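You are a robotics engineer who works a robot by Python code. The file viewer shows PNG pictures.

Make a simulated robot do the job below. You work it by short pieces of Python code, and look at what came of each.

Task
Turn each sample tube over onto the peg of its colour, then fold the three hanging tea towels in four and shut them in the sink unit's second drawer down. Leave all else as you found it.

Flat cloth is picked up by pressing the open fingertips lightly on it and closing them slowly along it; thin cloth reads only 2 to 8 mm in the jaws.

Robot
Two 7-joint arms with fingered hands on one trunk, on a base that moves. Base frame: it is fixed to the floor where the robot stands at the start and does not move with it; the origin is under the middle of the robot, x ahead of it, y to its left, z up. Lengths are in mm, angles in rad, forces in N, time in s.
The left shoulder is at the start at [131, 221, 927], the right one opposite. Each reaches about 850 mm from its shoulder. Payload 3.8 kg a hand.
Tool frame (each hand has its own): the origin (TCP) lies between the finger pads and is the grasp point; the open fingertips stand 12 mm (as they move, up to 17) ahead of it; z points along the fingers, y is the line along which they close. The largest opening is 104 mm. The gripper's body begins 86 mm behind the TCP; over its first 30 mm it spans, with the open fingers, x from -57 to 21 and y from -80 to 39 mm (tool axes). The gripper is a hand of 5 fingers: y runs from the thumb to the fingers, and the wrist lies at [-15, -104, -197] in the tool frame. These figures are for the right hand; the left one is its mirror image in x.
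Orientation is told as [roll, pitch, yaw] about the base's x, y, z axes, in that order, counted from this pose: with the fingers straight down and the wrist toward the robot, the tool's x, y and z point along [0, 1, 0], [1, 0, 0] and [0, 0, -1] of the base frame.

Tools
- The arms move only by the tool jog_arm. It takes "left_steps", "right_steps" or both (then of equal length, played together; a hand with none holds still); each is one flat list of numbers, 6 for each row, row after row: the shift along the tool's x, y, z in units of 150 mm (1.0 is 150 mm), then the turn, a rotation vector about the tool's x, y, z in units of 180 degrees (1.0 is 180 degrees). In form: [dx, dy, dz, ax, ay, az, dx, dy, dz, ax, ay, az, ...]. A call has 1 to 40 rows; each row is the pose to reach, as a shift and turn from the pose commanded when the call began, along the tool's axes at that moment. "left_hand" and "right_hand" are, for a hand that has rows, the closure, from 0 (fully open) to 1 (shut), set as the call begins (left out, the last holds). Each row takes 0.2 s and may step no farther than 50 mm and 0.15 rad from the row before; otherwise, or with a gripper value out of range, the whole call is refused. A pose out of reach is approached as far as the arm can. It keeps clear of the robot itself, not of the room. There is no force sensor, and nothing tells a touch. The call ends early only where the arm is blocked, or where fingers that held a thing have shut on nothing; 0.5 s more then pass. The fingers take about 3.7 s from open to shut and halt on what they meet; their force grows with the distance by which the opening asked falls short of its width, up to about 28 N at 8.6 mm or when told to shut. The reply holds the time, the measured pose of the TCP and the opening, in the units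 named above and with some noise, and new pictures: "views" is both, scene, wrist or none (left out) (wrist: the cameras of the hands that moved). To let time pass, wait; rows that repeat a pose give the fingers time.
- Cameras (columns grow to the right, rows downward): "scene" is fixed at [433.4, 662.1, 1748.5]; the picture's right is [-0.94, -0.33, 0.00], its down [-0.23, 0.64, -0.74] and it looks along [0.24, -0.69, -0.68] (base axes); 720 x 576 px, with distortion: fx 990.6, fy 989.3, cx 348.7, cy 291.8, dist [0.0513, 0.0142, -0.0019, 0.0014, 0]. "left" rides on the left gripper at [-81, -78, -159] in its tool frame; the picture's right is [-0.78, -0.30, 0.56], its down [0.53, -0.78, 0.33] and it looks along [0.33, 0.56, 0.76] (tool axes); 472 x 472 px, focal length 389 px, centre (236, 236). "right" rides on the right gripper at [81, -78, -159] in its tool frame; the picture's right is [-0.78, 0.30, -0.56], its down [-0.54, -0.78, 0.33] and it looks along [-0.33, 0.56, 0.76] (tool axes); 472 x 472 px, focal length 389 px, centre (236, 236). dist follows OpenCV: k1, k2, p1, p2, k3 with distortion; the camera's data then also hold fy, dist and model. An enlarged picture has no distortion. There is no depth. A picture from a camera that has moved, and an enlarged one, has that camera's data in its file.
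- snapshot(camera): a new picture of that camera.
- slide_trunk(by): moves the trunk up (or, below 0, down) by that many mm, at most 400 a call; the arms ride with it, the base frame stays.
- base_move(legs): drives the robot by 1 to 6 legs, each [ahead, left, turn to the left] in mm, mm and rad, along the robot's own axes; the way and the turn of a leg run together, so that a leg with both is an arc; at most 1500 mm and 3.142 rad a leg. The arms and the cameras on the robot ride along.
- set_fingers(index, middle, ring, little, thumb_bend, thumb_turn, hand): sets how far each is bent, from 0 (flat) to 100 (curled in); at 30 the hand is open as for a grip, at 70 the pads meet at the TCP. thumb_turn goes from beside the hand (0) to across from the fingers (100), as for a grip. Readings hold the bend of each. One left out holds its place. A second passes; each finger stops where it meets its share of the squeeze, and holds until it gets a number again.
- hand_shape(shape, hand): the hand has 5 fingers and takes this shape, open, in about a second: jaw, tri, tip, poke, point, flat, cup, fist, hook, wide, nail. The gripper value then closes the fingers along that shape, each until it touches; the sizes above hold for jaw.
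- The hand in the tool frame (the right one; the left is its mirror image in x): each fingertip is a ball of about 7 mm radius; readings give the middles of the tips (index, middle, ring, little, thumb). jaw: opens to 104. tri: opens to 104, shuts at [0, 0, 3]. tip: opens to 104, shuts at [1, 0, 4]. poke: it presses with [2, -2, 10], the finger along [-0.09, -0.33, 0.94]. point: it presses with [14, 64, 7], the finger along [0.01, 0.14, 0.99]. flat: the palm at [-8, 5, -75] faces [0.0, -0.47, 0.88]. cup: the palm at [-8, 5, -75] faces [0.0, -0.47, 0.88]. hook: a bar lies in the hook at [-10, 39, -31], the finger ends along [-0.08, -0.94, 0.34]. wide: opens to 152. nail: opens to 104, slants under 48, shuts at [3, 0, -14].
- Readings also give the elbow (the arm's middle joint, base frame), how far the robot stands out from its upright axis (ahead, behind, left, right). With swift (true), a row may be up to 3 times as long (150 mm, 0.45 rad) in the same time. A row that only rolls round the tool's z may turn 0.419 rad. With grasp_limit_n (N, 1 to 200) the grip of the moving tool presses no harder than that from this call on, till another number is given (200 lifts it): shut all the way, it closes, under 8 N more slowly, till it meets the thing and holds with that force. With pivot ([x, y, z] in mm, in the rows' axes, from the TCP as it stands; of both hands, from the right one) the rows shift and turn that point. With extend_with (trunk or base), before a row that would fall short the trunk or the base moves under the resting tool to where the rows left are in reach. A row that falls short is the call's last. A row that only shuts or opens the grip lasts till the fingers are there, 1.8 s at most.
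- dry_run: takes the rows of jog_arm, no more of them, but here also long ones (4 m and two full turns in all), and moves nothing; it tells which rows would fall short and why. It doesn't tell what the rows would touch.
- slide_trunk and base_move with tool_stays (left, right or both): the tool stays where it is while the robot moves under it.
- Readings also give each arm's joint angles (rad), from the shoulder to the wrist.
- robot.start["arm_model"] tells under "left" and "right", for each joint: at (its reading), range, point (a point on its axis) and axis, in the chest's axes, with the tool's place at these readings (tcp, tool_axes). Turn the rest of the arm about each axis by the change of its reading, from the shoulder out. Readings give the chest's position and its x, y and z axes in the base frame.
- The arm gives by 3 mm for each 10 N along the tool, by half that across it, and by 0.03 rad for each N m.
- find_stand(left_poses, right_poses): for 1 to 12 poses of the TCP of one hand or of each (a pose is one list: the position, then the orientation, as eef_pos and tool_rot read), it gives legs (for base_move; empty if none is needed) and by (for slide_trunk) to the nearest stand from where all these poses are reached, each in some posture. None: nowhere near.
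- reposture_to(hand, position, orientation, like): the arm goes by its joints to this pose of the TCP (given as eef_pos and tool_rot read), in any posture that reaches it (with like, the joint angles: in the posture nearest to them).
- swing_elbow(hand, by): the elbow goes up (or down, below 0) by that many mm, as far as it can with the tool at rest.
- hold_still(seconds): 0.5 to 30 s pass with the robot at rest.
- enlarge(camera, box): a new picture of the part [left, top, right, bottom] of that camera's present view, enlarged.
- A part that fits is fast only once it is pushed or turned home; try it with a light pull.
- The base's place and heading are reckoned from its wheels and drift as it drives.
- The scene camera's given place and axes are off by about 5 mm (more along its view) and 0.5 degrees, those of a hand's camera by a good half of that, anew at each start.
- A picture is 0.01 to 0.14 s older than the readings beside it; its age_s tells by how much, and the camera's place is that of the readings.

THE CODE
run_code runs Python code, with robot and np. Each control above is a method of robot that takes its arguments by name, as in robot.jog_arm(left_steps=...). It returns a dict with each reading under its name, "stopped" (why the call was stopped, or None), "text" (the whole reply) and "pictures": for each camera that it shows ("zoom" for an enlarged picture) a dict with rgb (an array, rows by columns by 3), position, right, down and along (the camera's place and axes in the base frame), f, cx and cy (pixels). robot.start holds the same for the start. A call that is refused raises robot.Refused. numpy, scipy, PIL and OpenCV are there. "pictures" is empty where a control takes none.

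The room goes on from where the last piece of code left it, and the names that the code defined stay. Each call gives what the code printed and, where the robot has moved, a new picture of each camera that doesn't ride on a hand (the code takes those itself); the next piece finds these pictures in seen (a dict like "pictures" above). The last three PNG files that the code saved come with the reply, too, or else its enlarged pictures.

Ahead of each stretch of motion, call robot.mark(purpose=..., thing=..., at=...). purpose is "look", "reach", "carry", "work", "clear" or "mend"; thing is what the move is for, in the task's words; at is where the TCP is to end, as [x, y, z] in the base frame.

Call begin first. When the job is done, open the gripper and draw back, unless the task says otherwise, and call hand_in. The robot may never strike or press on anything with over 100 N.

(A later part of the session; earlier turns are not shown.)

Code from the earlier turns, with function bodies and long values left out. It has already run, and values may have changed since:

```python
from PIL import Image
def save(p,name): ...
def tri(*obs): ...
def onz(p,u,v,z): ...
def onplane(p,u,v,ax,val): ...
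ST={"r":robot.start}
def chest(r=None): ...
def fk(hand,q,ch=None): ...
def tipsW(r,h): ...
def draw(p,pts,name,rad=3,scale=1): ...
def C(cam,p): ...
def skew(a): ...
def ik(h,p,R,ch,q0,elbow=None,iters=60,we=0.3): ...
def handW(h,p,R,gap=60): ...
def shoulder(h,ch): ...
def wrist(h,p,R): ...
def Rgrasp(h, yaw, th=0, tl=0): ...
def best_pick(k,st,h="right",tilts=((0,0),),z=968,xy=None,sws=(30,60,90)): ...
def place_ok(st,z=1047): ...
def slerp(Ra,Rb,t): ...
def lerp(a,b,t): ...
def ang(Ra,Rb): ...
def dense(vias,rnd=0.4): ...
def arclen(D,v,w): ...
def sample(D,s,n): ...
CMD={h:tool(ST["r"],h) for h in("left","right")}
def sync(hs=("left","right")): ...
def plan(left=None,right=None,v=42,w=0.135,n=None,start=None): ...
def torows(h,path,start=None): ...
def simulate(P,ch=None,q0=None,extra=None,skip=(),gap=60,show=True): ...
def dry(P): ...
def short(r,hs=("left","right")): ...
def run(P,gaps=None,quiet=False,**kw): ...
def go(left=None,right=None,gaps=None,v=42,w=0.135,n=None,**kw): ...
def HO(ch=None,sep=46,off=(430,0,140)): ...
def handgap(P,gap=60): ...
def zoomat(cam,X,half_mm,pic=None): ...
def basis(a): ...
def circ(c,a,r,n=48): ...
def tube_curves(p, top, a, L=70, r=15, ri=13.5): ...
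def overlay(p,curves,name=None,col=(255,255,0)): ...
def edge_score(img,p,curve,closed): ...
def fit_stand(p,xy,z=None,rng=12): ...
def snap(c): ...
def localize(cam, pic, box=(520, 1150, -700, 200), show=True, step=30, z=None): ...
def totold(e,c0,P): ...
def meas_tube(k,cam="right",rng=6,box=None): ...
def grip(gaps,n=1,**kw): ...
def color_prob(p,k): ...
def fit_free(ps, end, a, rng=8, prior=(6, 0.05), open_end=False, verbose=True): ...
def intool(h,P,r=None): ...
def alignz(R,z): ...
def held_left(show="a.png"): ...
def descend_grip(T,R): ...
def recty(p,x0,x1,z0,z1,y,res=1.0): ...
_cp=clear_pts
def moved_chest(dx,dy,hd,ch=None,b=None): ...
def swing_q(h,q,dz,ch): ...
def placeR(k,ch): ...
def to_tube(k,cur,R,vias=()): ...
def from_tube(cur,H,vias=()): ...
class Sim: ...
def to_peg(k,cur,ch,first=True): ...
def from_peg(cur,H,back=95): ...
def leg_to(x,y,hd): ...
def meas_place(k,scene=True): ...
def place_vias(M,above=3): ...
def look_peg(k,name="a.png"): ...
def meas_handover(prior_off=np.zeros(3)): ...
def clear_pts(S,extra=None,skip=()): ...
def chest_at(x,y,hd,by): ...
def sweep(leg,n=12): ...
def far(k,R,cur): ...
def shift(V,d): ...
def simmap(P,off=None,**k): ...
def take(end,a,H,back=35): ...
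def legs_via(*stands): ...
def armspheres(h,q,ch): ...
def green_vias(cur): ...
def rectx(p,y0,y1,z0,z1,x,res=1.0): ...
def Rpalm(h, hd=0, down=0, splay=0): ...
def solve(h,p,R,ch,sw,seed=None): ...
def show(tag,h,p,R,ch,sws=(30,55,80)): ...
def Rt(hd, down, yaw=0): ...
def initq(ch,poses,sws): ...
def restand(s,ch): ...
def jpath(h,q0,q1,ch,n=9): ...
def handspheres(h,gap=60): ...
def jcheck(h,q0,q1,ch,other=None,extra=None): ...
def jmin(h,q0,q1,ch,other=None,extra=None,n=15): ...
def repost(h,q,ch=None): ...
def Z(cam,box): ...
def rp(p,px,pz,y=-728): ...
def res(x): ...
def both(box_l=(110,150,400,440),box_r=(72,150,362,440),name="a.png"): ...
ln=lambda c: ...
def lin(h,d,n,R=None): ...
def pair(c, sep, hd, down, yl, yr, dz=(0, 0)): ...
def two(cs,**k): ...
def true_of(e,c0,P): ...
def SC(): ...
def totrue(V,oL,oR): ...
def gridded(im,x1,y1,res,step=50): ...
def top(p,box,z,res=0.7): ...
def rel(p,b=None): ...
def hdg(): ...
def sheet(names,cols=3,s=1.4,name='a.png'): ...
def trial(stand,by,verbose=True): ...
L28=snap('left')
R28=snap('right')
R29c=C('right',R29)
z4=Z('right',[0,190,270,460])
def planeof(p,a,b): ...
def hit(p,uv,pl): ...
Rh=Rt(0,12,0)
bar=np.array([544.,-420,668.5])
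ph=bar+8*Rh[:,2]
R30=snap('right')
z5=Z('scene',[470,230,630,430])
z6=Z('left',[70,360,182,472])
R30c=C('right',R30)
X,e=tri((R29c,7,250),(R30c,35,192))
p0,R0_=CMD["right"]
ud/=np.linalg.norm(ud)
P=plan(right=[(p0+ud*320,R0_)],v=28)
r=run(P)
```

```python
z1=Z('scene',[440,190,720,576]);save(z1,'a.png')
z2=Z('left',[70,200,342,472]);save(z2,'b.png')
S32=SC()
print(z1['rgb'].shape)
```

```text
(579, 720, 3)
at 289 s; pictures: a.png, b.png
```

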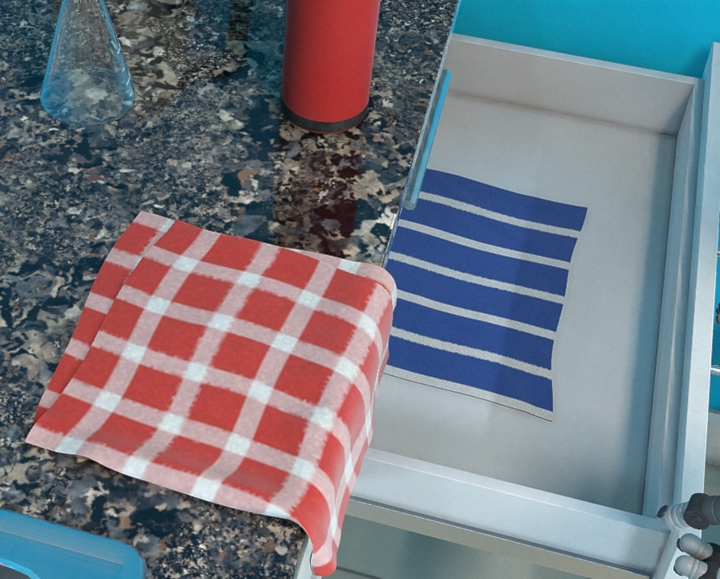

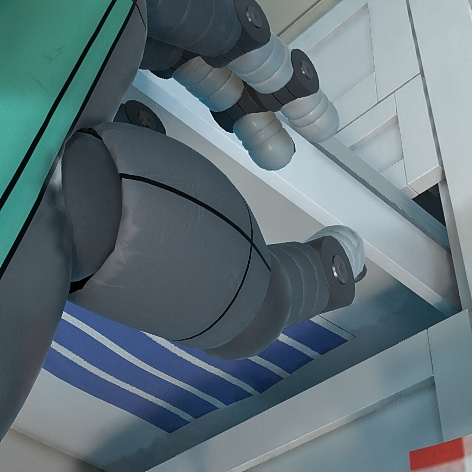

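```python
for z in (605,615,625):
    print(z,'cloth corners',onz(z1,587,208,z).round(),onz(z1,552,421,z).round(),'floor corner',onz(z1,677,135,z).round(),onz(z1,447,92,z).round(),'| far corners L',onz(z2,355,336,z).round())
for z in (700,715,725,738):
    print(z,'top corner R',onz(z1,697,83,z).round(),onz(z1,452,36,z).round(),'top inner L',onz(z1,660,517,z).round(),onz(z1,370,447,z).round(),'front',onz(z1,714,43,z).round())
print(onplane(z2,462,312,0,575),onplane(z2,450,250,0,575),onplane(z2,447,228,0,575),onplane(z2,445,315,0,575))
```

```text
605 cloth corners [ 382. -597.  605.] [ 376. -291.  605.] floor corner [ 299. -753.  605.] [ 566. -744.  605.] | far corners L [ 686. -292.  605.]
615 cloth corners [ 382. -586.  615.] [ 376. -283.  615.] floor corner [ 300. -741.  615.] [ 564. -732.  615.] | far corners L [ 674. -282.  615.]
625 cloth corners [ 383. -575.  625.] [ 377. -274.  625.] floor corner [ 301. -728.  625.] [ 563. -719.  625.] | far corners L [ 663. -273.  625.]
700 top corner R [ 296. -732.  700.] [ 569. -729.  700.] top inner L [ 282. -142.  700.] [ 525. -133.  700.] front [ 284. -812.  700.]
715 top corner R [ 298. -712.  715.] [ 567. -709.  715.] top inner L [ 284. -130.  715.] [ 524. -122.  715.] front [ 286. -791.  715.]
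725 top corner R [ 300. -699.  725.] [ 566. -695.  725.] top inner L [ 286. -123.  725.] [ 523. -114.  725.] front [ 287. -777.  725.]
738 top corner R [ 301. -682.  738.] [ 564. -678.  738.] top inner L [ 288. -113.  738.] [ 522. -104.  738.] front [ 289. -759.  738.]
[575.   -96.08 726.94] [575.   -96.68 669.34] [575.   -95.76 646.81] [ 575.   -110.66  722.78]
at 289 s; pictures: none, as the robot has not moved
```

```python
p0,R0_=CMD["right"];print(p0)
P=plan(right=[(np.array([p0[0]-35,-425.5,p0[2]]),R0_)],v=12);simulate(P,skip=("counter",),gap=10)
r=run(P,grasp_limit_n=10)
R33=snap('right')
z1=Z('scene',[440,190,720,576]);save(z1,'a.png')
```

```text
[ 232.02 -431.19  666.84]
right 5 rows; hand (220, 'rwall2', 0) arm (33, 'towels6', 3) err 0.0 jm 0.26 q [ 0.44  1.44 -1.52  2.25 -0.53 -0.9  -1.2 ] elbow [ -45. -629. 1046.]
t 290.6 stopped None chest [-114.7, -124.7, 1117.5] base [-140.4, -123.6, 0.019]
   right [198.8, -427.0, 662.7] [-0.011, 1.356, 3.128] gap 0.0 elb [-46.0, -628.9, 1043.9] q [0.436, 1.433, -1.51, 2.238, -0.524, -0.89, -1.203]
at 291 s; pictures: scene, right.png, a.png
```

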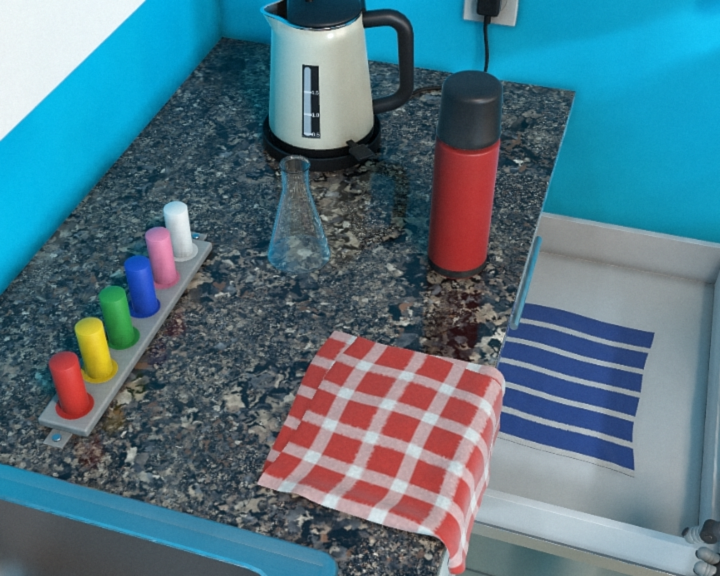

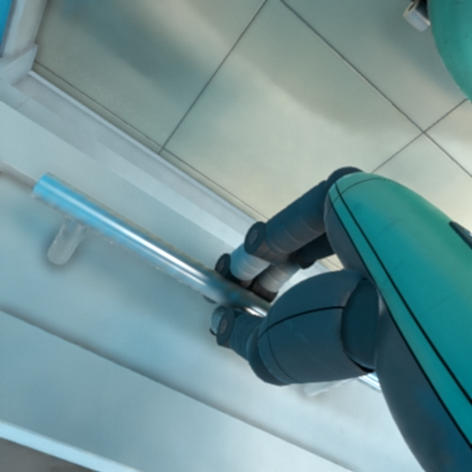

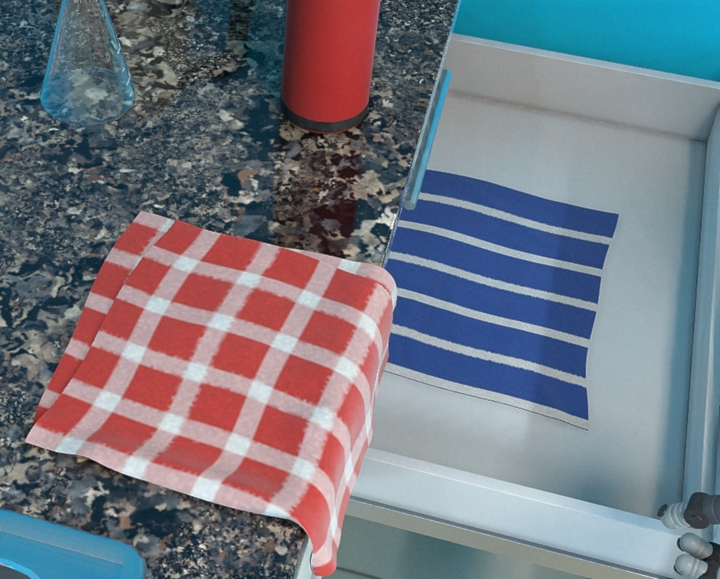

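```python
ZF=628.
BOX={"dfront":(218,242,-765,-86,593,741),"dfwall":(240,260,-752,-97,610,716),"dhandle":(182,220,-528,-320,657,677),
     "dleft":(240,570,-130,-97,610,718),"dright":(240,570,-752,-718,610,718),"dfloor":(240,570,-752,-97,610,ZF),
     "cab":(563,1150,-790,1200,100,875),"h1":(536,570,-528,-320,802,822),"slab":(534,1150,-790,1200,872,910.4)}
def clear_pts(S,extra=None,skip=()):
    best=_cp(S,extra,tuple(skip)+("counter",))
    a=S[:,1]+715;b=1120-S[:,2];d1=np.where((a>0)&(b>0),np.hypot(a,b),np.maximum(a,b))-S[:,3]
    v=np.stack([800-S[:,0],1400-S[:,2],-5-S[:,1]],1);d2=np.where((v>0).any(1),np.linalg.norm(np.maximum(v,0),axis=1),v.max(1))-S[:,3]
    L=[("towels",d1),("wallcab",d2)]
    for n,b in BOX.items():
        lo=np.array(b[0::2]);hi=np.array(b[1::2]);v=np.maximum(lo-S[:,:3],S[:,:3]-hi)
        L.append((n,np.where((v>0).any(1),np.linalg.norm(np.maximum(v,0),axis=1),v.max(1))-S[:,3]))
    for n,d in L:
        if n not in skip and d.min()<best[0]:best=(round(float(d.min())),n+":"+str(int(d.argmin())))
    return best
p0,R0_=CMD["right"]
Vr=[(p0+[-36,0,4],R0_,14),(p0+[-30,20,120],Rt(0,5,5),50),((300,-260,850),Rt(0,-10,12)),((455,-105,865),Rt(0,-20,14))]
Vl=[((380,60,895),Rt(0,0,-8)),((455,70,885),Rt(0,-10,-8))]
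P=plan(right=Vr,left=Vl);simulate(P,gap=40,skip=("dhandle",));print(handgap(P,50));dry(P)
for i,(p,R) in enumerate(P["right"][:7]): print(p.round(),clear_pts(handW("right",p,R,36)))
```

```text
left 15 rows; hand (63, 'slab:15', 14) arm (234, 'dfront:13', 14) err 119.5 jm 0.03 q [ 0.72  0.97 -0.92  2.12 -2.83  0.93  1.1 ] elbow [ 22. 328. 962.]
right 15 rows; hand (23, 'dfront:28', 0) arm (7, 'towels:6', 3) err 128.8 jm 0.03 q [ 0.9   0.46 -1.3   1.83 -0.41 -1.1  -1.85] elbow [ 117. -445.  908.]
(86, 14)
DRY: left hand would fall short: row 11, 12, 13, 14, 15 (row 11: joint 5 at its end (1 is at the shoulder); short by 8.0 mm and 0.035 rad; another posture of the arm reaches the last pose; with extend_with the robot looks for a place from which the rows are in reach) | right hand would fall short: row 4, 5, 6, 7, 8, 9, 10 (row 4: joint 4 at its end (1 is at the shoulder); short by 28.0 mm and 0.035 rad; another posture of the arm reaches the last pose; with extend_with the robot looks for a place from which the rows are in reach)
[ 178. -426.  669.] (7, 'dhandle:15')
[ 162. -422.  693.] (13, 'dhandle:15')
[ 164. -415.  734.] (28, 'dhandle:15')
[ 172. -402.  773.] (37, 'dfront:15')
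[ 192. -378.  798.] (31, 'dfront:15')
[ 219. -349.  812.] (31, 'dfront:14')
[ 246. -319.  824.] (34, 'dfront:13')
at 291 s; pictures: scene
```

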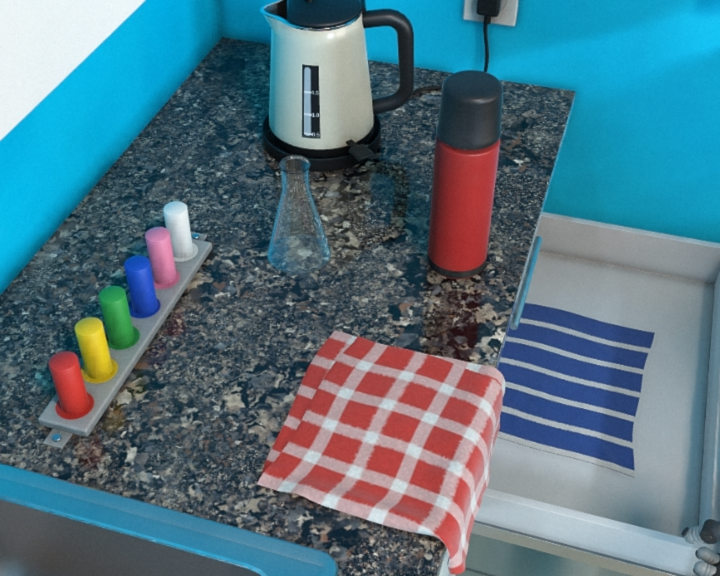

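```python
np.set_printoptions(precision=2,suppress=True,linewidth=200)
SB=[1.1,.7,-.8,1.8,0.4,-1.0,-1.9];SA=[1.1,.7,-.8,1.8,-2.5,1.0,1.2]
ch=chest()
def table(h,p,R,ch,sws=(20,40,60,80)):
    for sw in sws:
        q,e=solve(h,np.array(p,float),R,ch,sw,SB)
        if q is None: print("   far");return
        print("   sw",sw,q,round(e,1),fk(h,q,ch)[2][3].round(),clear_pts(armspheres(h,q,ch)))
for h,p,R in [("left",(520,75,905),Rt(0,0,-8)),("left",(520,75,905),Rt(0,-20,-8)),("right",(520,-95,905),Rt(0,0,10)),("right",(520,-95,865),Rt(0,-30,10)),
              ("left",(420,-170,880),Rt(0,55,-8)),("left",(420,-170,645),Rt(0,55,-8)),("left",(530,-170,750),Rt(0,55,-8)),
              ("right",(420,-340,880),Rt(0,55,8)),("right",(420,-340,645),Rt(0,55,8)),("right",(530,-340,750),Rt(0,55,8))]:
    print(h,p,R[:,2],round(np.linalg.norm(wrist(h,p,R)-shoulder(h,ch))));table(h,p,R,ch)
```

```text
left (520, 75, 905) [ 0.99 -0.14  0.  ] 416
   sw 20 [ 0.55  0.28 -0.24  1.87  0.24 -1.23 -2.96] 0.0 [ 44. 173. 856.] (195, 'slab:13')
   sw 40 [ 0.66  0.55 -0.47  1.87  0.36 -1.15 -2.69] 0.0 [ 55. 242. 895.] (195, 'slab:13')
   sw 60 [ 0.88  0.79 -0.8   1.87  0.46 -1.04 -2.42] 0.0 [ 72. 294. 954.] (195, 'slab:13')
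   sw 80 [ 1.27  0.94 -1.29  1.87  0.53 -0.92 -2.14] 0.0 [  91.  321. 1027.] (195, 'slab:13')
left (520, 75, 905) [ 0.93 -0.14  0.34] 418
   sw 20 [ 0.37  0.28 -0.24  1.86  0.06 -0.71 -2.92] 0.0 [ -4. 174. 838.] (199, 'slab:13')
   sw 40 [ 0.48  0.56 -0.48  1.86 -0.03 -0.71 -2.51] 0.0 [ 15. 243. 874.] (199, 'slab:13')
   sw 60 [ 0.7   0.79 -0.81  1.86 -0.1  -0.72 -2.1 ] 0.0 [ 42. 293. 930.] (199, 'slab:13')
   sw 80 [ 1.1   0.94 -1.31  1.86 -0.16 -0.76 -1.71] 0.0 [ 74. 320. 998.] (199, 'slab:13')
right (520, -95, 905) [0.98 0.17 0.  ] 467
   sw 20 [ 0.75  0.   -0.67  1.64 -0.12 -1.29 -2.58] 0.0 [ 106. -323.  877.] (106, 'dfront:6')
   sw 40 [ 0.94  0.19 -0.91  1.64  0.06 -1.29 -2.32] 0.0 [ 143. -372.  911.] (116, 'dfront:6')
   sw 60 [ 1.18  0.33 -1.2   1.64  0.24 -1.26 -2.08] 0.0 [ 177. -406.  965.] (157, 'dfront:6')
   sw 80 [ 1.46  0.38 -1.52  1.64  0.41 -1.18 -1.83] 0.0 [ 202. -420. 1030.] (195, 'slab:13')
right (520, -95, 865) [0.85 0.17 0.49] 502
   sw 20 [ 0.56  0.06 -0.77  1.46 -0.91 -0.68 -2.02] 0.0 [  57. -339.  846.] (75, 'dfront:11')
   sw 40 [ 0.75  0.21 -1.04  1.46 -0.79 -0.85 -1.81] 0.0 [ 100. -377.  873.] (83, 'dfront:11')
   sw 60 [ 0.99  0.3  -1.35  1.46 -0.64 -0.99 -1.6 ] 0.0 [ 142. -399.  915.] (91, 'dfront:13')
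   sw 80 [ 1.24  0.32 -1.68  1.46 -0.48 -1.11 -1.39] 0.0 [ 179. -402.  967.] (91, 'dfront:13')
left (420, -170, 880) [ 0.57 -0.14 -0.81] 537
   sw 20 [ 1.14 -0.16 -0.65  1.25  0.62 -1.98 -2.4 ] 28.0 [167.  39. 964.] (191, 'dfront:6')
   sw 40 [ 1.25 -0.04 -0.85  1.25  0.89 -1.93 -2.29] 0.0 [183.  70. 986.] (200, 'slab:13')
   sw 60 [ 1.43  0.08 -1.13  1.25  1.21 -1.76 -2.19] 0.0 [ 201.  100. 1028.] (200, 'slab:13')
   sw 80 [ 1.63  0.14 -1.42  1.25  1.5  -1.57 -2.15] 0.0 [ 210.  116. 1079.] (200, 'slab:13')
left (420, -170, 645) [ 0.57 -0.14 -0.81] 590
   sw 20 [ 0.9  -0.2  -0.7   0.84  0.43 -1.49 -2.61] 0.0 [123.  26. 911.] (104, 'slab:13')
   sw 40 [ 1.01 -0.1  -1.    0.84  0.74 -1.41 -2.49] 0.0 [143.  49. 927.] (104, 'slab:13')
   sw 60 [ 1.15 -0.04 -1.31  0.84  1.04 -1.31 -2.41] 0.0 [163.  64. 951.] (104, 'slab:13')
   sw 80 [ 1.3  -0.02 -1.62  0.84  1.35 -1.18 -2.35] 0.0 [181.  68. 981.] (104, 'slab:13')
left (530, -170, 750) [ 0.57 -0.14 -0.81] 651
   far
right (420, -340, 880) [ 0.57  0.14 -0.81] 463
   sw 20 [ 0.98  0.57 -0.48  1.66  1.02 -1.98 -2.61] 51.9 [ 132. -487.  952.] (156, 'thermos13')
   sw 40 [ 1.03  0.65 -0.58  1.66  1.11 -1.98 -2.56] 15.0 [ 132. -503.  968.] (156, 'thermos13')
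   sw 60 [ 1.17  0.77 -0.8   1.66  1.28 -1.87 -2.51] 0.0 [ 132. -528. 1002.] (151, 'towels:6')
   sw 80 [ 1.52  0.91 -1.28  1.66  1.54 -1.63 -2.47] 0.0 [ 133. -553. 1070.] (100, 'towels:6')
right (420, -340, 645) [ 0.57  0.14 -0.81] 523
   sw 20 [ 0.59  0.29 -0.29  1.34  0.49 -1.68 -2.97] 4.7 [  69. -416.  862.] (85, 'dfront:9')
   sw 40 [ 0.67  0.45 -0.53  1.34  0.72 -1.59 -2.85] 0.0 [  80. -456.  884.] (96, 'dfront:10')
   sw 60 [ 0.84  0.63 -0.88  1.34  1.   -1.43 -2.72] 0.0 [ 100. -494.  924.] (104, 'slab:13')
   sw 80 [ 1.1   0.73 -1.31  1.34  1.26 -1.25 -2.63] 0.0 [ 126. -514.  972.] (104, 'slab:13')
right (530, -340, 750) [ 0.57  0.14 -0.81] 590
   sw 20 [ 1.11  0.24 -0.43  0.85  0.6  -1.71 -2.97] 22.1 [ 176. -395.  959.] (31, 'slab:13')
   sw 40 [ 1.16  0.32 -0.63  0.85  0.8  -1.65 -2.97] 0.8 [ 179. -413.  971.] (31, 'slab:13')
   sw 60 [ 1.27  0.42 -0.98  0.85  1.12 -1.55 -2.9 ] 0.0 [ 185. -435.  997.] (31, 'slab:13')
   sw 80 [ 1.43  0.48 -1.36  0.85  1.44 -1.42 -2.86] 0.0 [ 192. -447. 1028.] (31, 'slab:13')
at 291 s; pictures: none, as the robot has not moved
```

```python
Vr=[(p0+[-32,6,3],Rt(0,6,0),12),(p0+[-22,70,95],Rt(0,-14,6),50),((260,-230,835),Rt(0,-22,12)),((455,-110,862),Rt(0,-22,14))]
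Vl=[((455,72,893),Rt(0,3,-10))]
P=plan(right=Vr,left=Vl);simulate(P,gap=40,skip=("dhandle",));print(handgap(P,50));dry(P)
q=np.array(ST['r']['right_joint angles'])
for i,(p,R) in enumerate(P["right"]):
    q,e=ik("right",p,R,chest(),q);print(p.round(),clear_pts(handW("right",p,R,36)),q,fk("right",q)[2][3].round())
```

```text
left 15 rows; hand (67, 'slab:28', 14) arm (249, 'slab:13', 14) err 9.6 jm 0.03 q [ 1.01  1.04 -1.07  2.11 -2.62  1.01  0.96] elbow [  48.  340. 1007.]
right 15 rows; hand (9, 'dfront:14', 5) arm (47, 'towels:6', 0) err 0.0 jm 0.12 q [ 0.86  0.47 -1.28  1.81 -0.47 -1.07 -1.83] elbow [ 110. -447.  903.]
(103, 14)
DRY: every row is in reach
[ 180. -422.  668.] (7, 'dhandle:15') [ 0.38  1.43 -1.54  2.25 -0.69 -0.97 -1.11] [ -49. -629. 1040.]
[ 167. -409.  685.] (5, 'dhandle:15') [ 0.33  1.4  -1.58  2.26 -0.87 -1.07 -1.04] [ -53. -627. 1033.]
[ 170. -386.  717.] (9, 'dhandle:15') [ 0.31  1.38 -1.59  2.3  -1.   -1.16 -1.06] [ -54. -626. 1027.]
[ 176. -362.  748.] (25, 'dfront:15') [ 0.31  1.35 -1.59  2.34 -1.1  -1.23 -1.1 ] [ -53. -623. 1018.]
[ 190. -335.  773.] (11, 'dfront:15') [ 0.33  1.3  -1.57  2.37 -1.12 -1.26 -1.19] [ -48. -618. 1004.]
[ 209. -305.  791.] (10, 'dfront:14') [ 0.37  1.23 -1.54  2.39 -1.08 -1.26 -1.3 ] [ -40. -609.  986.]
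[ 229. -276.  808.] (14, 'dfront:13') [ 0.42  1.14 -1.51  2.39 -1.02 -1.26 -1.41] [ -29. -597.  967.]
[ 253. -248.  823.] (22, 'dfront:16') [ 0.47  1.05 -1.47  2.38 -0.95 -1.25 -1.51] [ -14. -582.  947.]
[ 281. -222.  834.] (31, 'dfront:6') [ 0.53  0.96 -1.43  2.34 -0.86 -1.24 -1.6 ] [   4. -565.  931.]
[ 312. -199.  841.] (38, 'dfront:6') [ 0.59  0.86 -1.39  2.27 -0.77 -1.22 -1.67] [  24. -545.  918.]
[ 345. -178.  847.] (53, 'dfront:6') [ 0.66  0.77 -1.36  2.19 -0.68 -1.19 -1.72] [  44. -524.  908.]
[ 378. -157.  851.] (71, 'dleft:6') [ 0.72  0.68 -1.33  2.09 -0.61 -1.16 -1.76] [  65. -502.  903.]
[ 412. -137.  856.] (75, 'dleft:6') [ 0.78  0.59 -1.31  1.98 -0.54 -1.12 -1.8 ] [  85. -479.  901.]
[ 440. -119.  860.] (78, 'slab:15') [ 0.84  0.51 -1.29  1.87 -0.5  -1.09 -1.82] [ 102. -459.  902.]
[ 455. -110.  862.] (64, 'slab:15') [ 0.86  0.47 -1.28  1.81 -0.47 -1.07 -1.83] [ 110. -447.  903.]
at 291 s; pictures: scene
```

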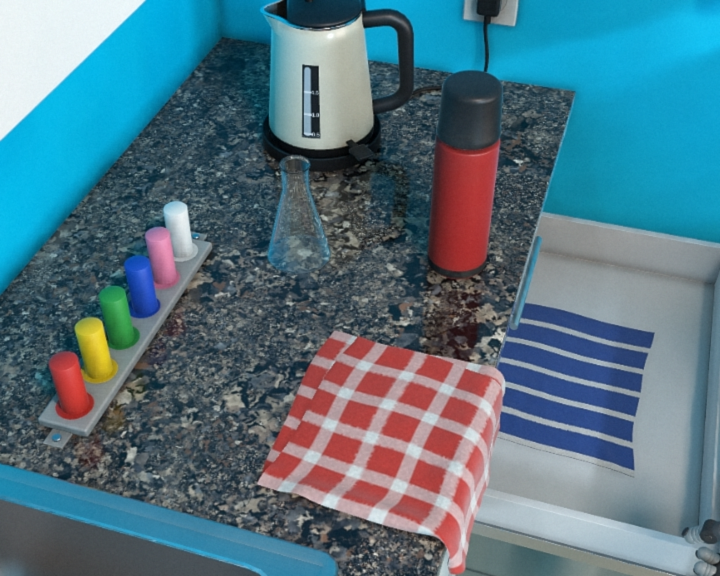

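```python
Vr=[(p0+[-42,6,2],Rt(0,6,0),14),(p0+[-36,80,122],Rt(0,-18,6),55),((265,-225,852),Rt(0,-22,12)),((455,-110,862),Rt(0,-22,14))]
Vl=[((455,72,893),Rt(0,3,-10))]
P=plan(right=Vr,left=Vl);simulate(P,gap=40,skip=("dhandle",));o=dry(P)
if "every row" in o["text"]:
    robot.mark(purpose="clear",thing="second drawer's handle",at=[155.,-420.,669.])
    grip({"right":36})
    robot.mark(purpose="reach",thing="red tea towel",at=[455.,-110.,862.])
    r=run(P,gaps={"left":56,"right":40})
    L34=snap('left');R34=snap('right');sheet(['L34','R34'],2,s=1.8)
```

```text
left 15 rows; hand (67, 'slab:28', 14) arm (249, 'slab:13', 14) err 9.6 jm 0.03 q [ 1.01  1.04 -1.07  2.11 -2.62  1.01  0.96] elbow [  48.  340. 1007.]
right 15 rows; hand (24, 'dfront:28', 0) arm (46, 'towels:6', 0) err 0.0 jm 0.07 q [ 0.86  0.47 -1.28  1.81 -0.48 -1.07 -1.84] elbow [ 109. -447.  902.]
DRY: every row is in reach
t 292.4 None {'right': (37.1, [[9.0, 25.0, 4.0], [-9.0, 26.0, 4.0], [-0.0, -27.0, 3.0]])}
t 296.0 stopped None chest [-115.9, -123.8, 1118.2] base [-140.4, -123.5, 0.019]
   left [455.3, 71.8, 891.2] [0.213, 1.511, -3.103] gap 53.8 elb [47.2, 338.7, 1004.0] q [0.995, 1.031, -1.049, 2.096, -2.618, 1.012, 0.942]
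   right [455.9, -109.0, 860.1] [2.904, 1.192, 0.007] gap 40.3 elb [114.9, -448.2, 909.9] q [0.897, 0.475, -1.323, 1.805, -0.461, -1.072, -1.799]
at 296 s; pictures: scene, left.png, right.png, a.png
```

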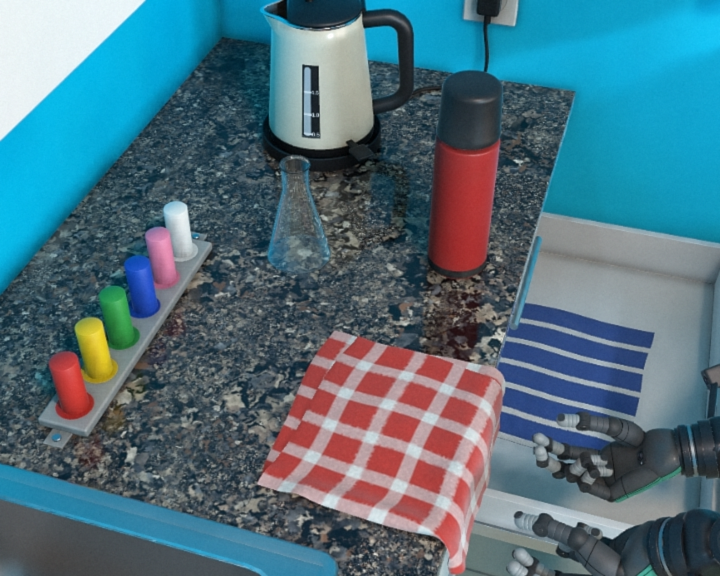

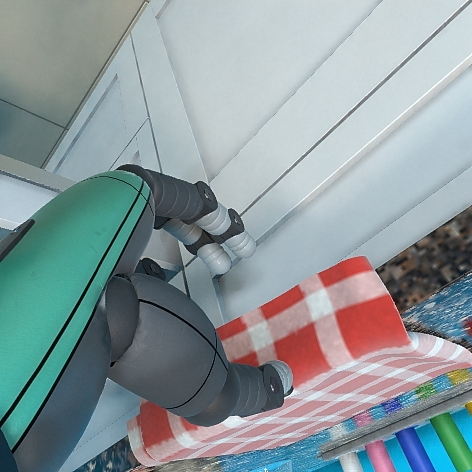

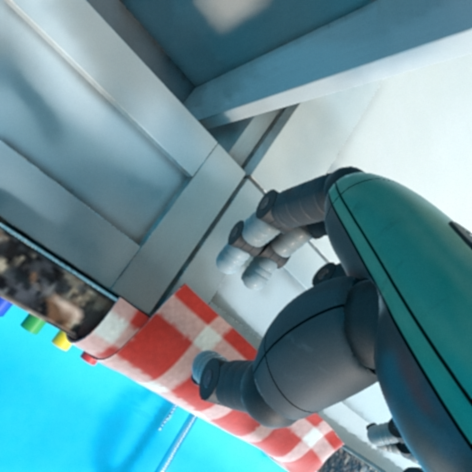

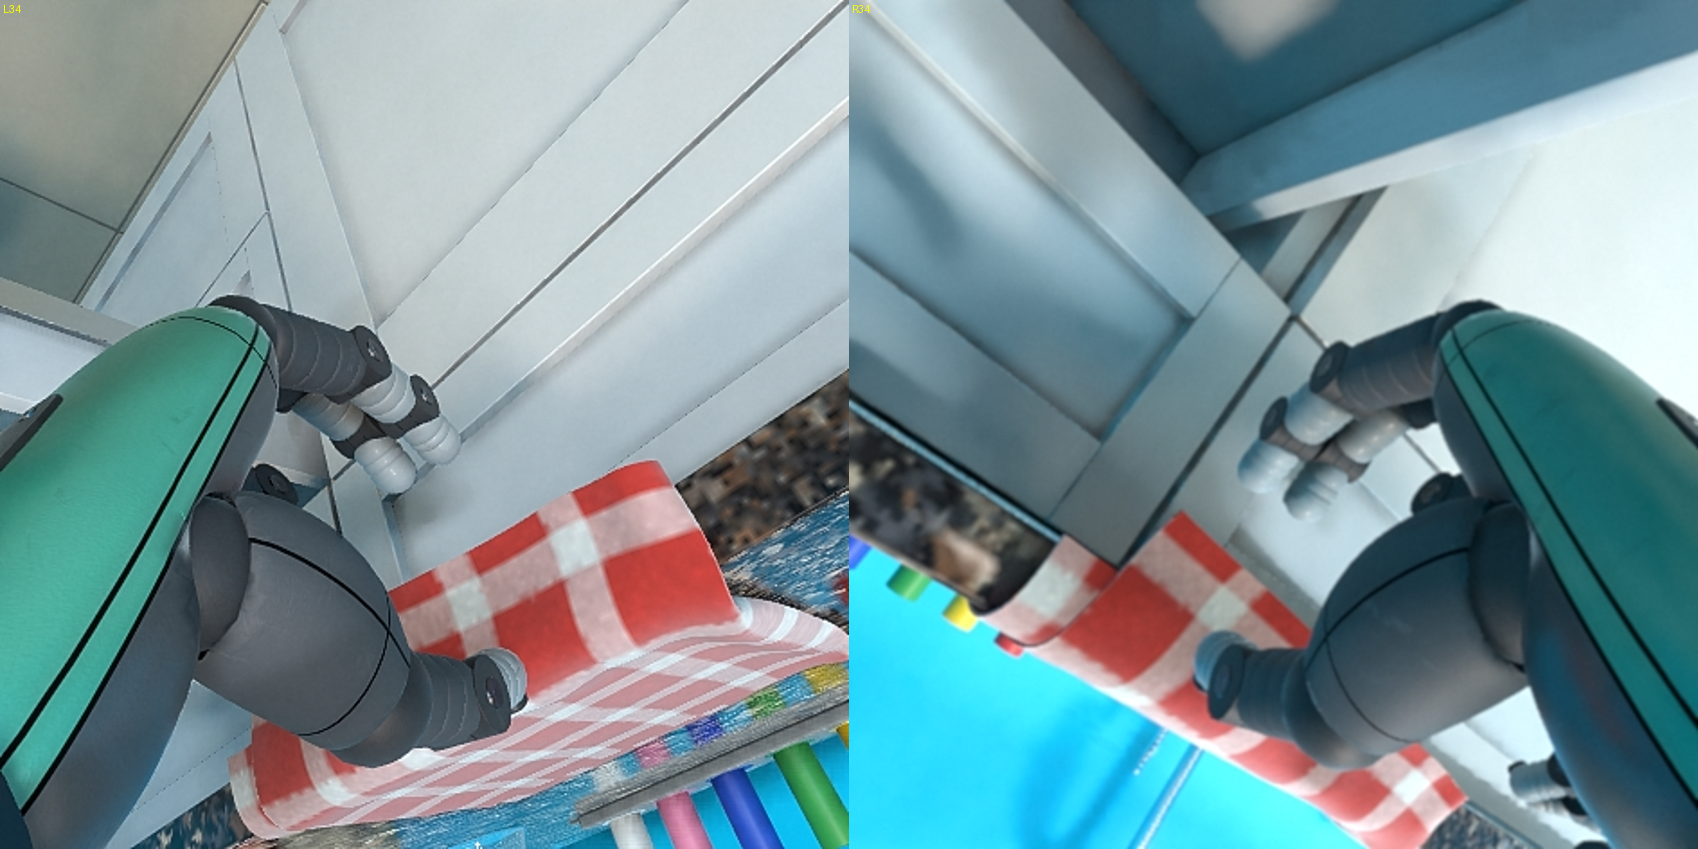

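```python
Lc=C('left',L34);Rc=C('right',R34);L28c=C('left',L28);S34=SC()
zr=Z('right',[60,255,230,425]);zl=Z('left',[300,230,470,400])
Image.fromarray(np.hstack([zl['rgb'],zr['rgb']])).resize((1416,708),Image.BICUBIC).save('a.png')
zs=Z('scene',[420,460,560,576]);draw(zs,np.vstack([tipsW(ST['r'],'left'),tipsW(ST['r'],'right')]),'b.png')
print('UN',tri((Rc,184.5,284),(L28c,306,458)))
print('J1 right',onplane(Rc,246,175,0,566),'left',onplane(Lc,184,266,0,566), tri((Rc,246,175),(C('right',R28),(917-660)/1.4,557/1.4)), tri((Lc,184,266),(L28c,476/1.4,525/1.4)))
print('fold end',tri((Lc,360,256),(S34,458,573)))
for x in (515,520,525,530): print(x,'UN',onplane(Rc,184.5,284,0,x),'LN',onplane(Rc,120,297,0,x),'fold',onplane(Lc,362,256,0,x))
```

```text
UN (array([ 510.42, -107.49,  851.61]), [4.5, 4.5])
J1 right [566.   -89.76 747.53] left [566.   -79.07 733.67] (array([551.93, -96.47, 755.37]), [1.0, 1.0]) (array([577.17, -90.47, 723.07]), [0.2, 0.2])
fold end (array([513.89, 112.73, 873.89]), [2.6, 2.6])
515 UN [ 515.   -107.18  855.27] LN [ 515.   -136.69  883.29] fold [515.   115.57 872.61]
520 UN [ 520.   -104.34  854.68] LN [ 520.   -134.54  883.35] fold [520.   114.02 869.96]
525 UN [ 525.   -101.49  854.09] LN [ 525.   -132.39  883.42] fold [525.   112.46 867.31]
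530 UN [530.   -98.65 853.5 ] LN [ 530.   -130.24  883.49] fold [530.   110.91 864.67]
at 296 s; pictures: a.png, b.png
```

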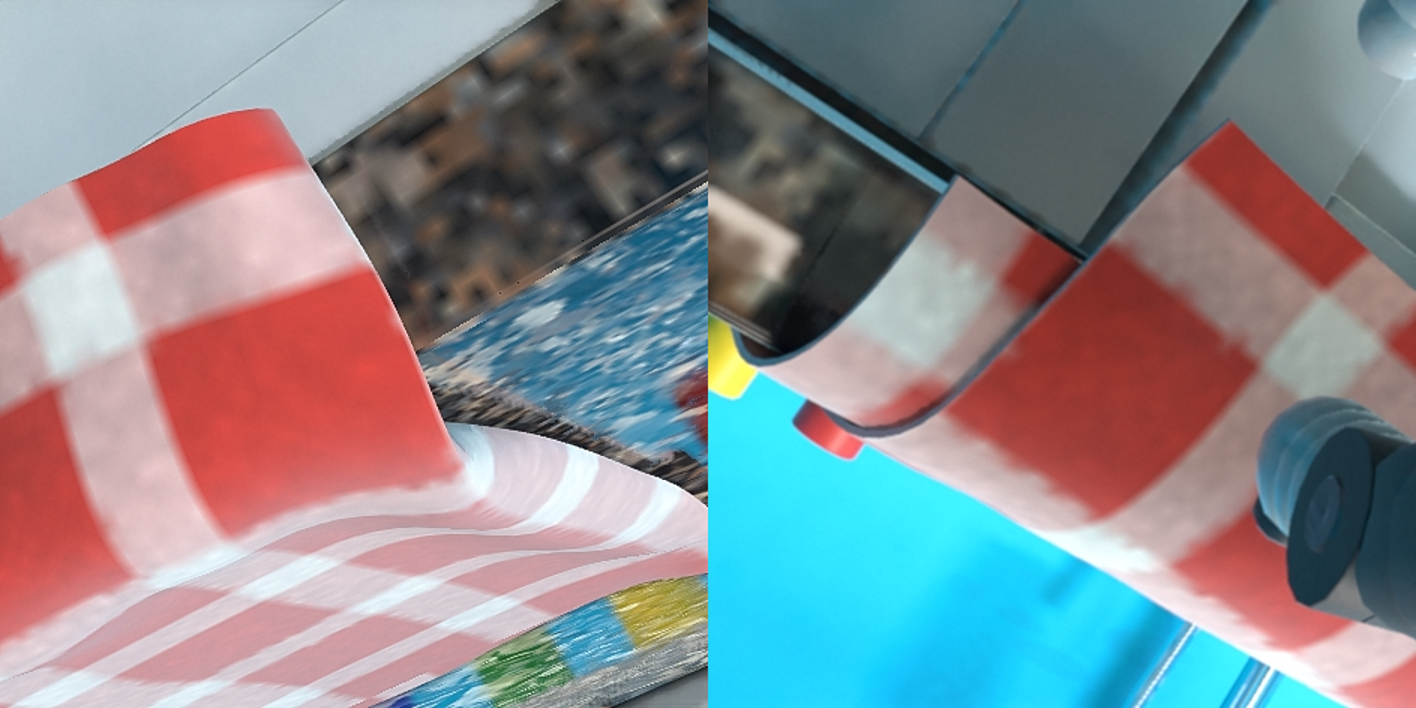

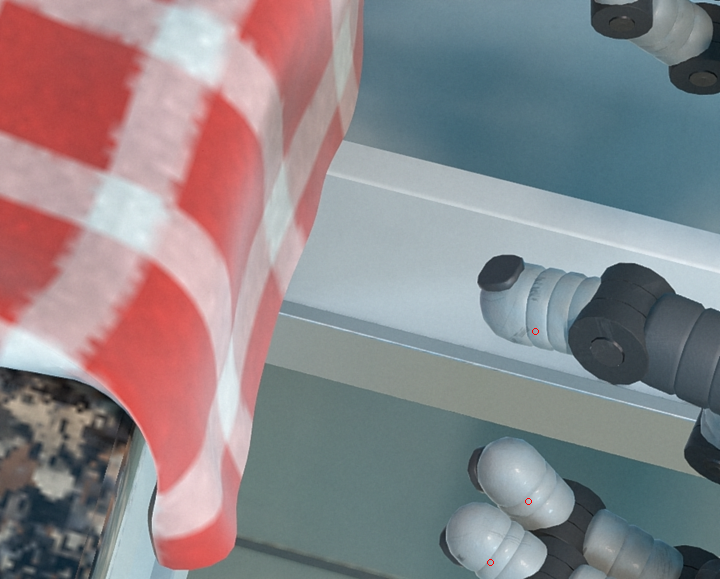

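```python
zs=Z('scene',[470,350,630,478]);T=tipsW(ST['r'],'right');draw(zs,T,'a.png');print(T, zs['rgb'].shape)
im=overlay(zs,[np.array([[x,y,z] for z in np.arange(850,915,4)]) for x,y in((515,-107),(520,-134),(510,-60))],name='b.png')
```

```text
[[ 471.65 -117.08  837.18]
 [ 466.92  -99.11  836.1 ]
 [ 397.48  -97.74  845.17]
 [ 388.42  -89.53  841.8 ]
 [ 448.72 -108.59  886.73]] (579, 720, 3)
at 296 s; pictures: a.png, b.png
```

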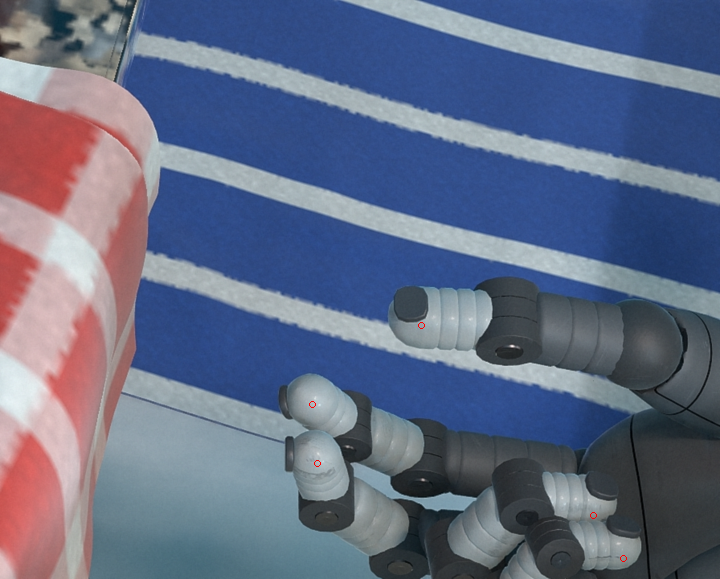

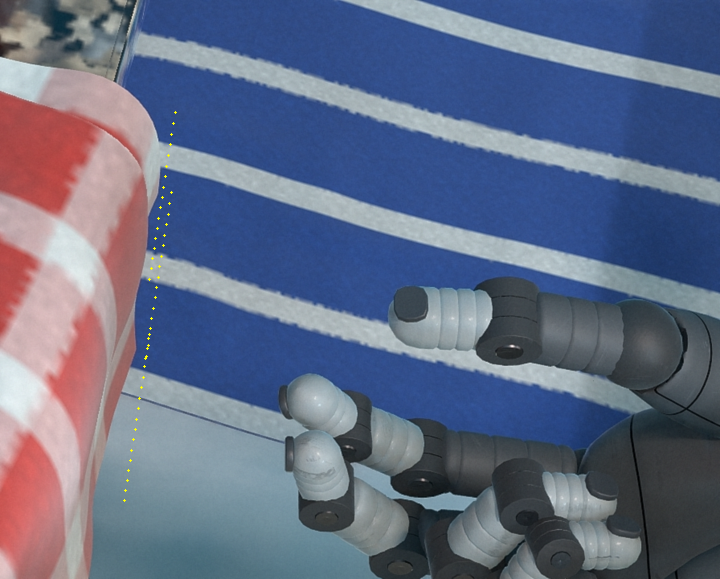

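```python
Ru=Rt(0,-35,10);pu=np.array([519.5,-82,871.])-3.5*Ru[:,2]
P=plan(right=[(pu-32*Ru[:,2],Ru),(pu,Ru)],v=24);simulate(P,gap=40);o=dry(P)
robot.mark(purpose="mend",thing="red tea towel's upper corner",at=[float(x) for x in pu])
r=run(P)
a=Z('right',[100,200,330,430])
r=grip({"right":0},grasp_limit_n=14)
b=Z('right',[100,200,330,430]);sheet([a,b],2,1.5)
```

```text
right 5 rows; hand (14, 'slab:15', 4) arm (56, 'dfront:13', 2) err 0.0 jm 0.65 q [ 0.94  0.24 -1.32  1.38 -0.81 -0.97 -1.54] elbow [ 134. -382.  905.]
DRY: every row is in reach
t 297.4 stopped None chest [-115.7, -123.7, 1117.5] base [-140.4, -123.5, 0.019]
   right [517.3, -81.9, 866.6] [2.969, 0.965, 0.002] gap 40.3 elb [137.0, -381.9, 907.9] q [0.958, 0.244, -1.344, 1.379, -0.796, -0.984, -1.527]
t 300.2 None {'right': (0.0, [[10.0, 0.0, 4.0], [-12.0, -0.0, 3.0], [-1.0, -8.0, 2.0]])}
at 300 s; pictures: scene, a.png
```

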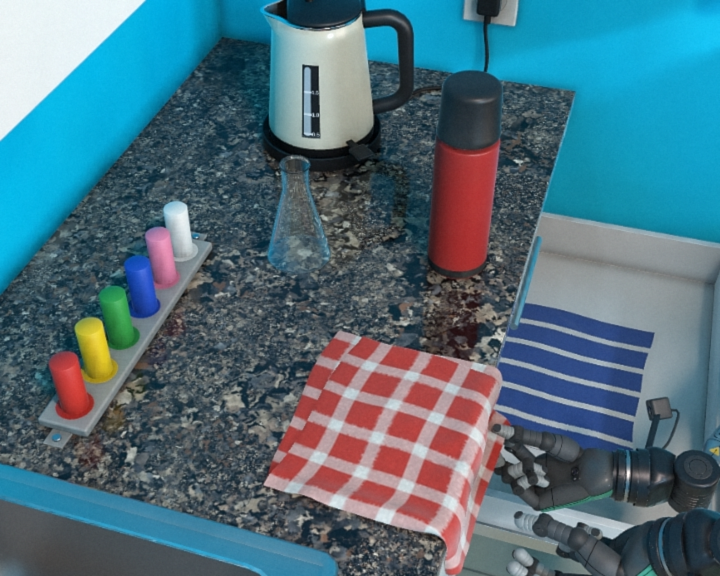

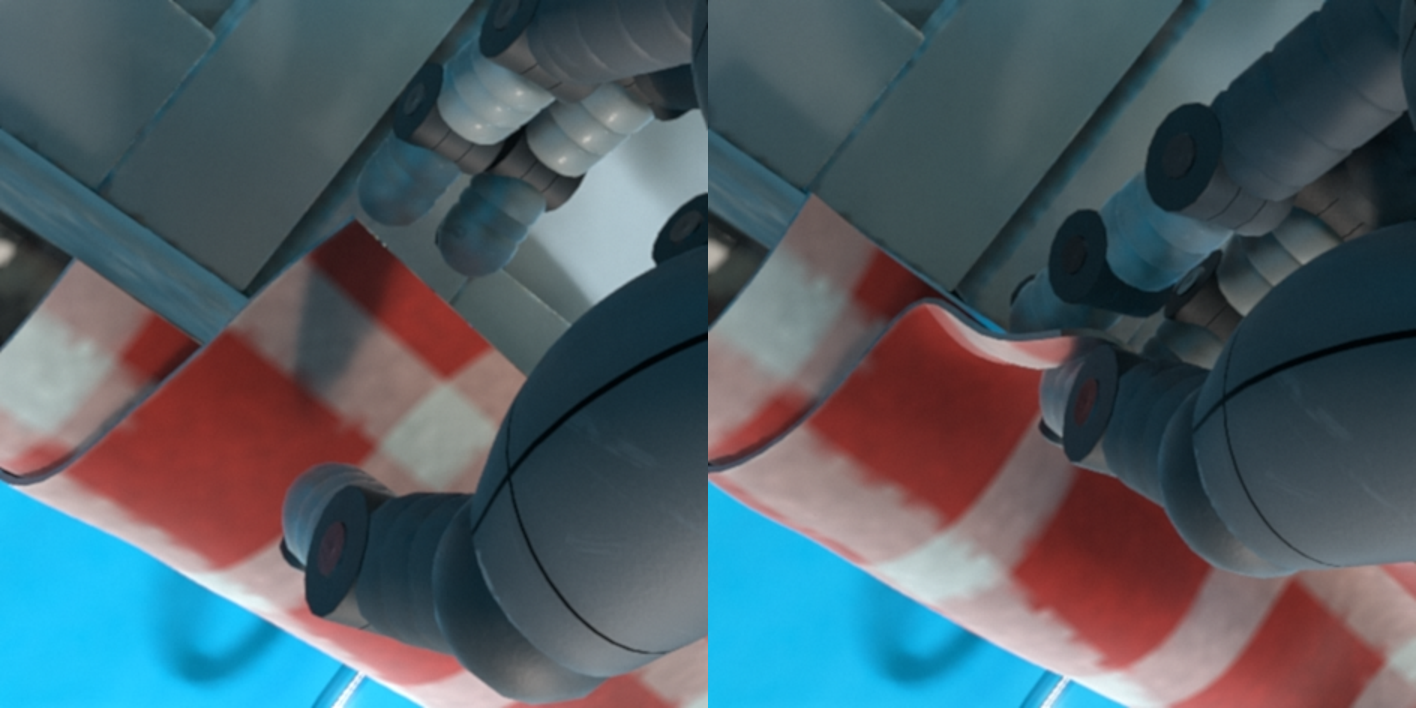

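```python
V=[((499,-83,878),Rt(0,-28,10)),((497,-82,925),Rt(0,-10,8)),((545,-86,1000),Rt(0,16,6),30),((506,-109,942),Rt(0,6,8))]
P=plan(right=V,v=20);simulate(P,gap=0);o=dry(P)
robot.mark(purpose="mend",thing="red tea towel's upper corner",at=[506.,-109.,942.])
r=run(P)
R35=snap('right');z1=Z('scene',[240,310,570,576]);save(z1,'a.png');L35=snap('left')
```

```text
right 12 rows; hand (9, 'slab:15', 0) arm (86, 'dfront:13', 0) err 0.0 jm 0.45 q [ 1.13  0.27 -0.99  1.71  0.31 -1.47 -2.23] elbow [ 172. -393.  955.]
DRY: every row is in reach
t 303.4 stopped None chest [-115.6, -123.9, 1117.5] base [-140.3, -123.5, 0.019]
   right [507.1, -108.6, 939.5] [-0.143, 1.461, -3.142] gap 0.0 elb [173.8, -394.9, 957.0] q [1.138, 0.281, -1.002, 1.702, 0.325, -1.461, -2.22]
at 304 s; pictures: scene, right.png, a.png, left.png
```

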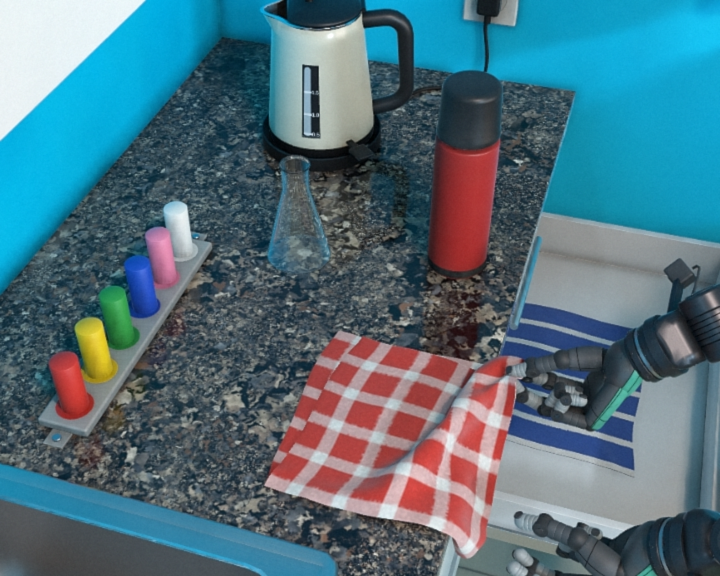

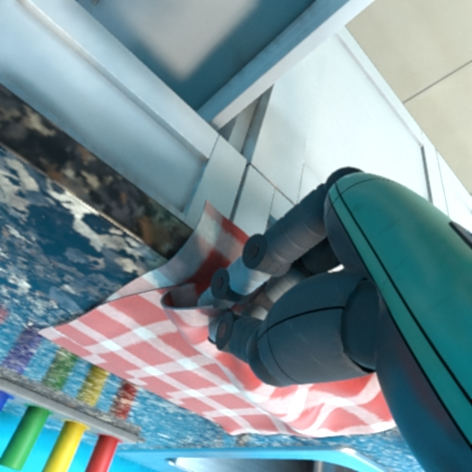

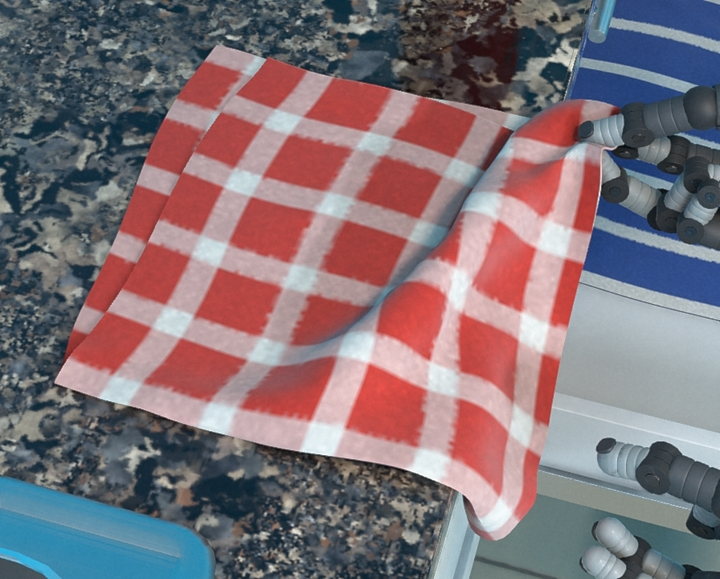

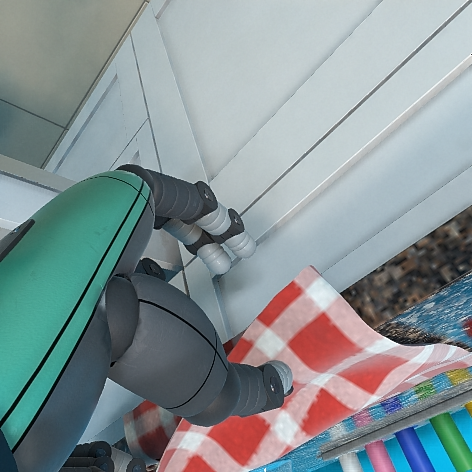

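```python
Rc=C('right',R35)
zr=Z('right',[130,180,290,340]);zs=Z('scene',[450,335,560,423])
Image.fromarray(np.asarray(zr['rgb']).astype(np.uint8)).resize((944,944),Image.BICUBIC).save('a.png');draw(zs,tipsW(ST['r'],'right'),'b.png')
print('LN',onplane(Rc,207,202,0,522),'UN',onz(z1,617,107,934),onz(z1,617,107,940))
print(tipsW(ST['r'],'right'))
```

```text
LN [ 522.   -135.75  874.12] UN [ 507.68 -144.28  934.  ] [ 507.14 -138.35  940.  ]
[[ 512.2  -117.66  938.84]
 [ 508.26  -96.62  939.88]
 [ 440.24  -92.88  952.  ]
 [ 432.09  -82.04  953.1 ]
 [ 510.88 -107.45  945.82]]
at 304 s; pictures: a.png, b.png
```

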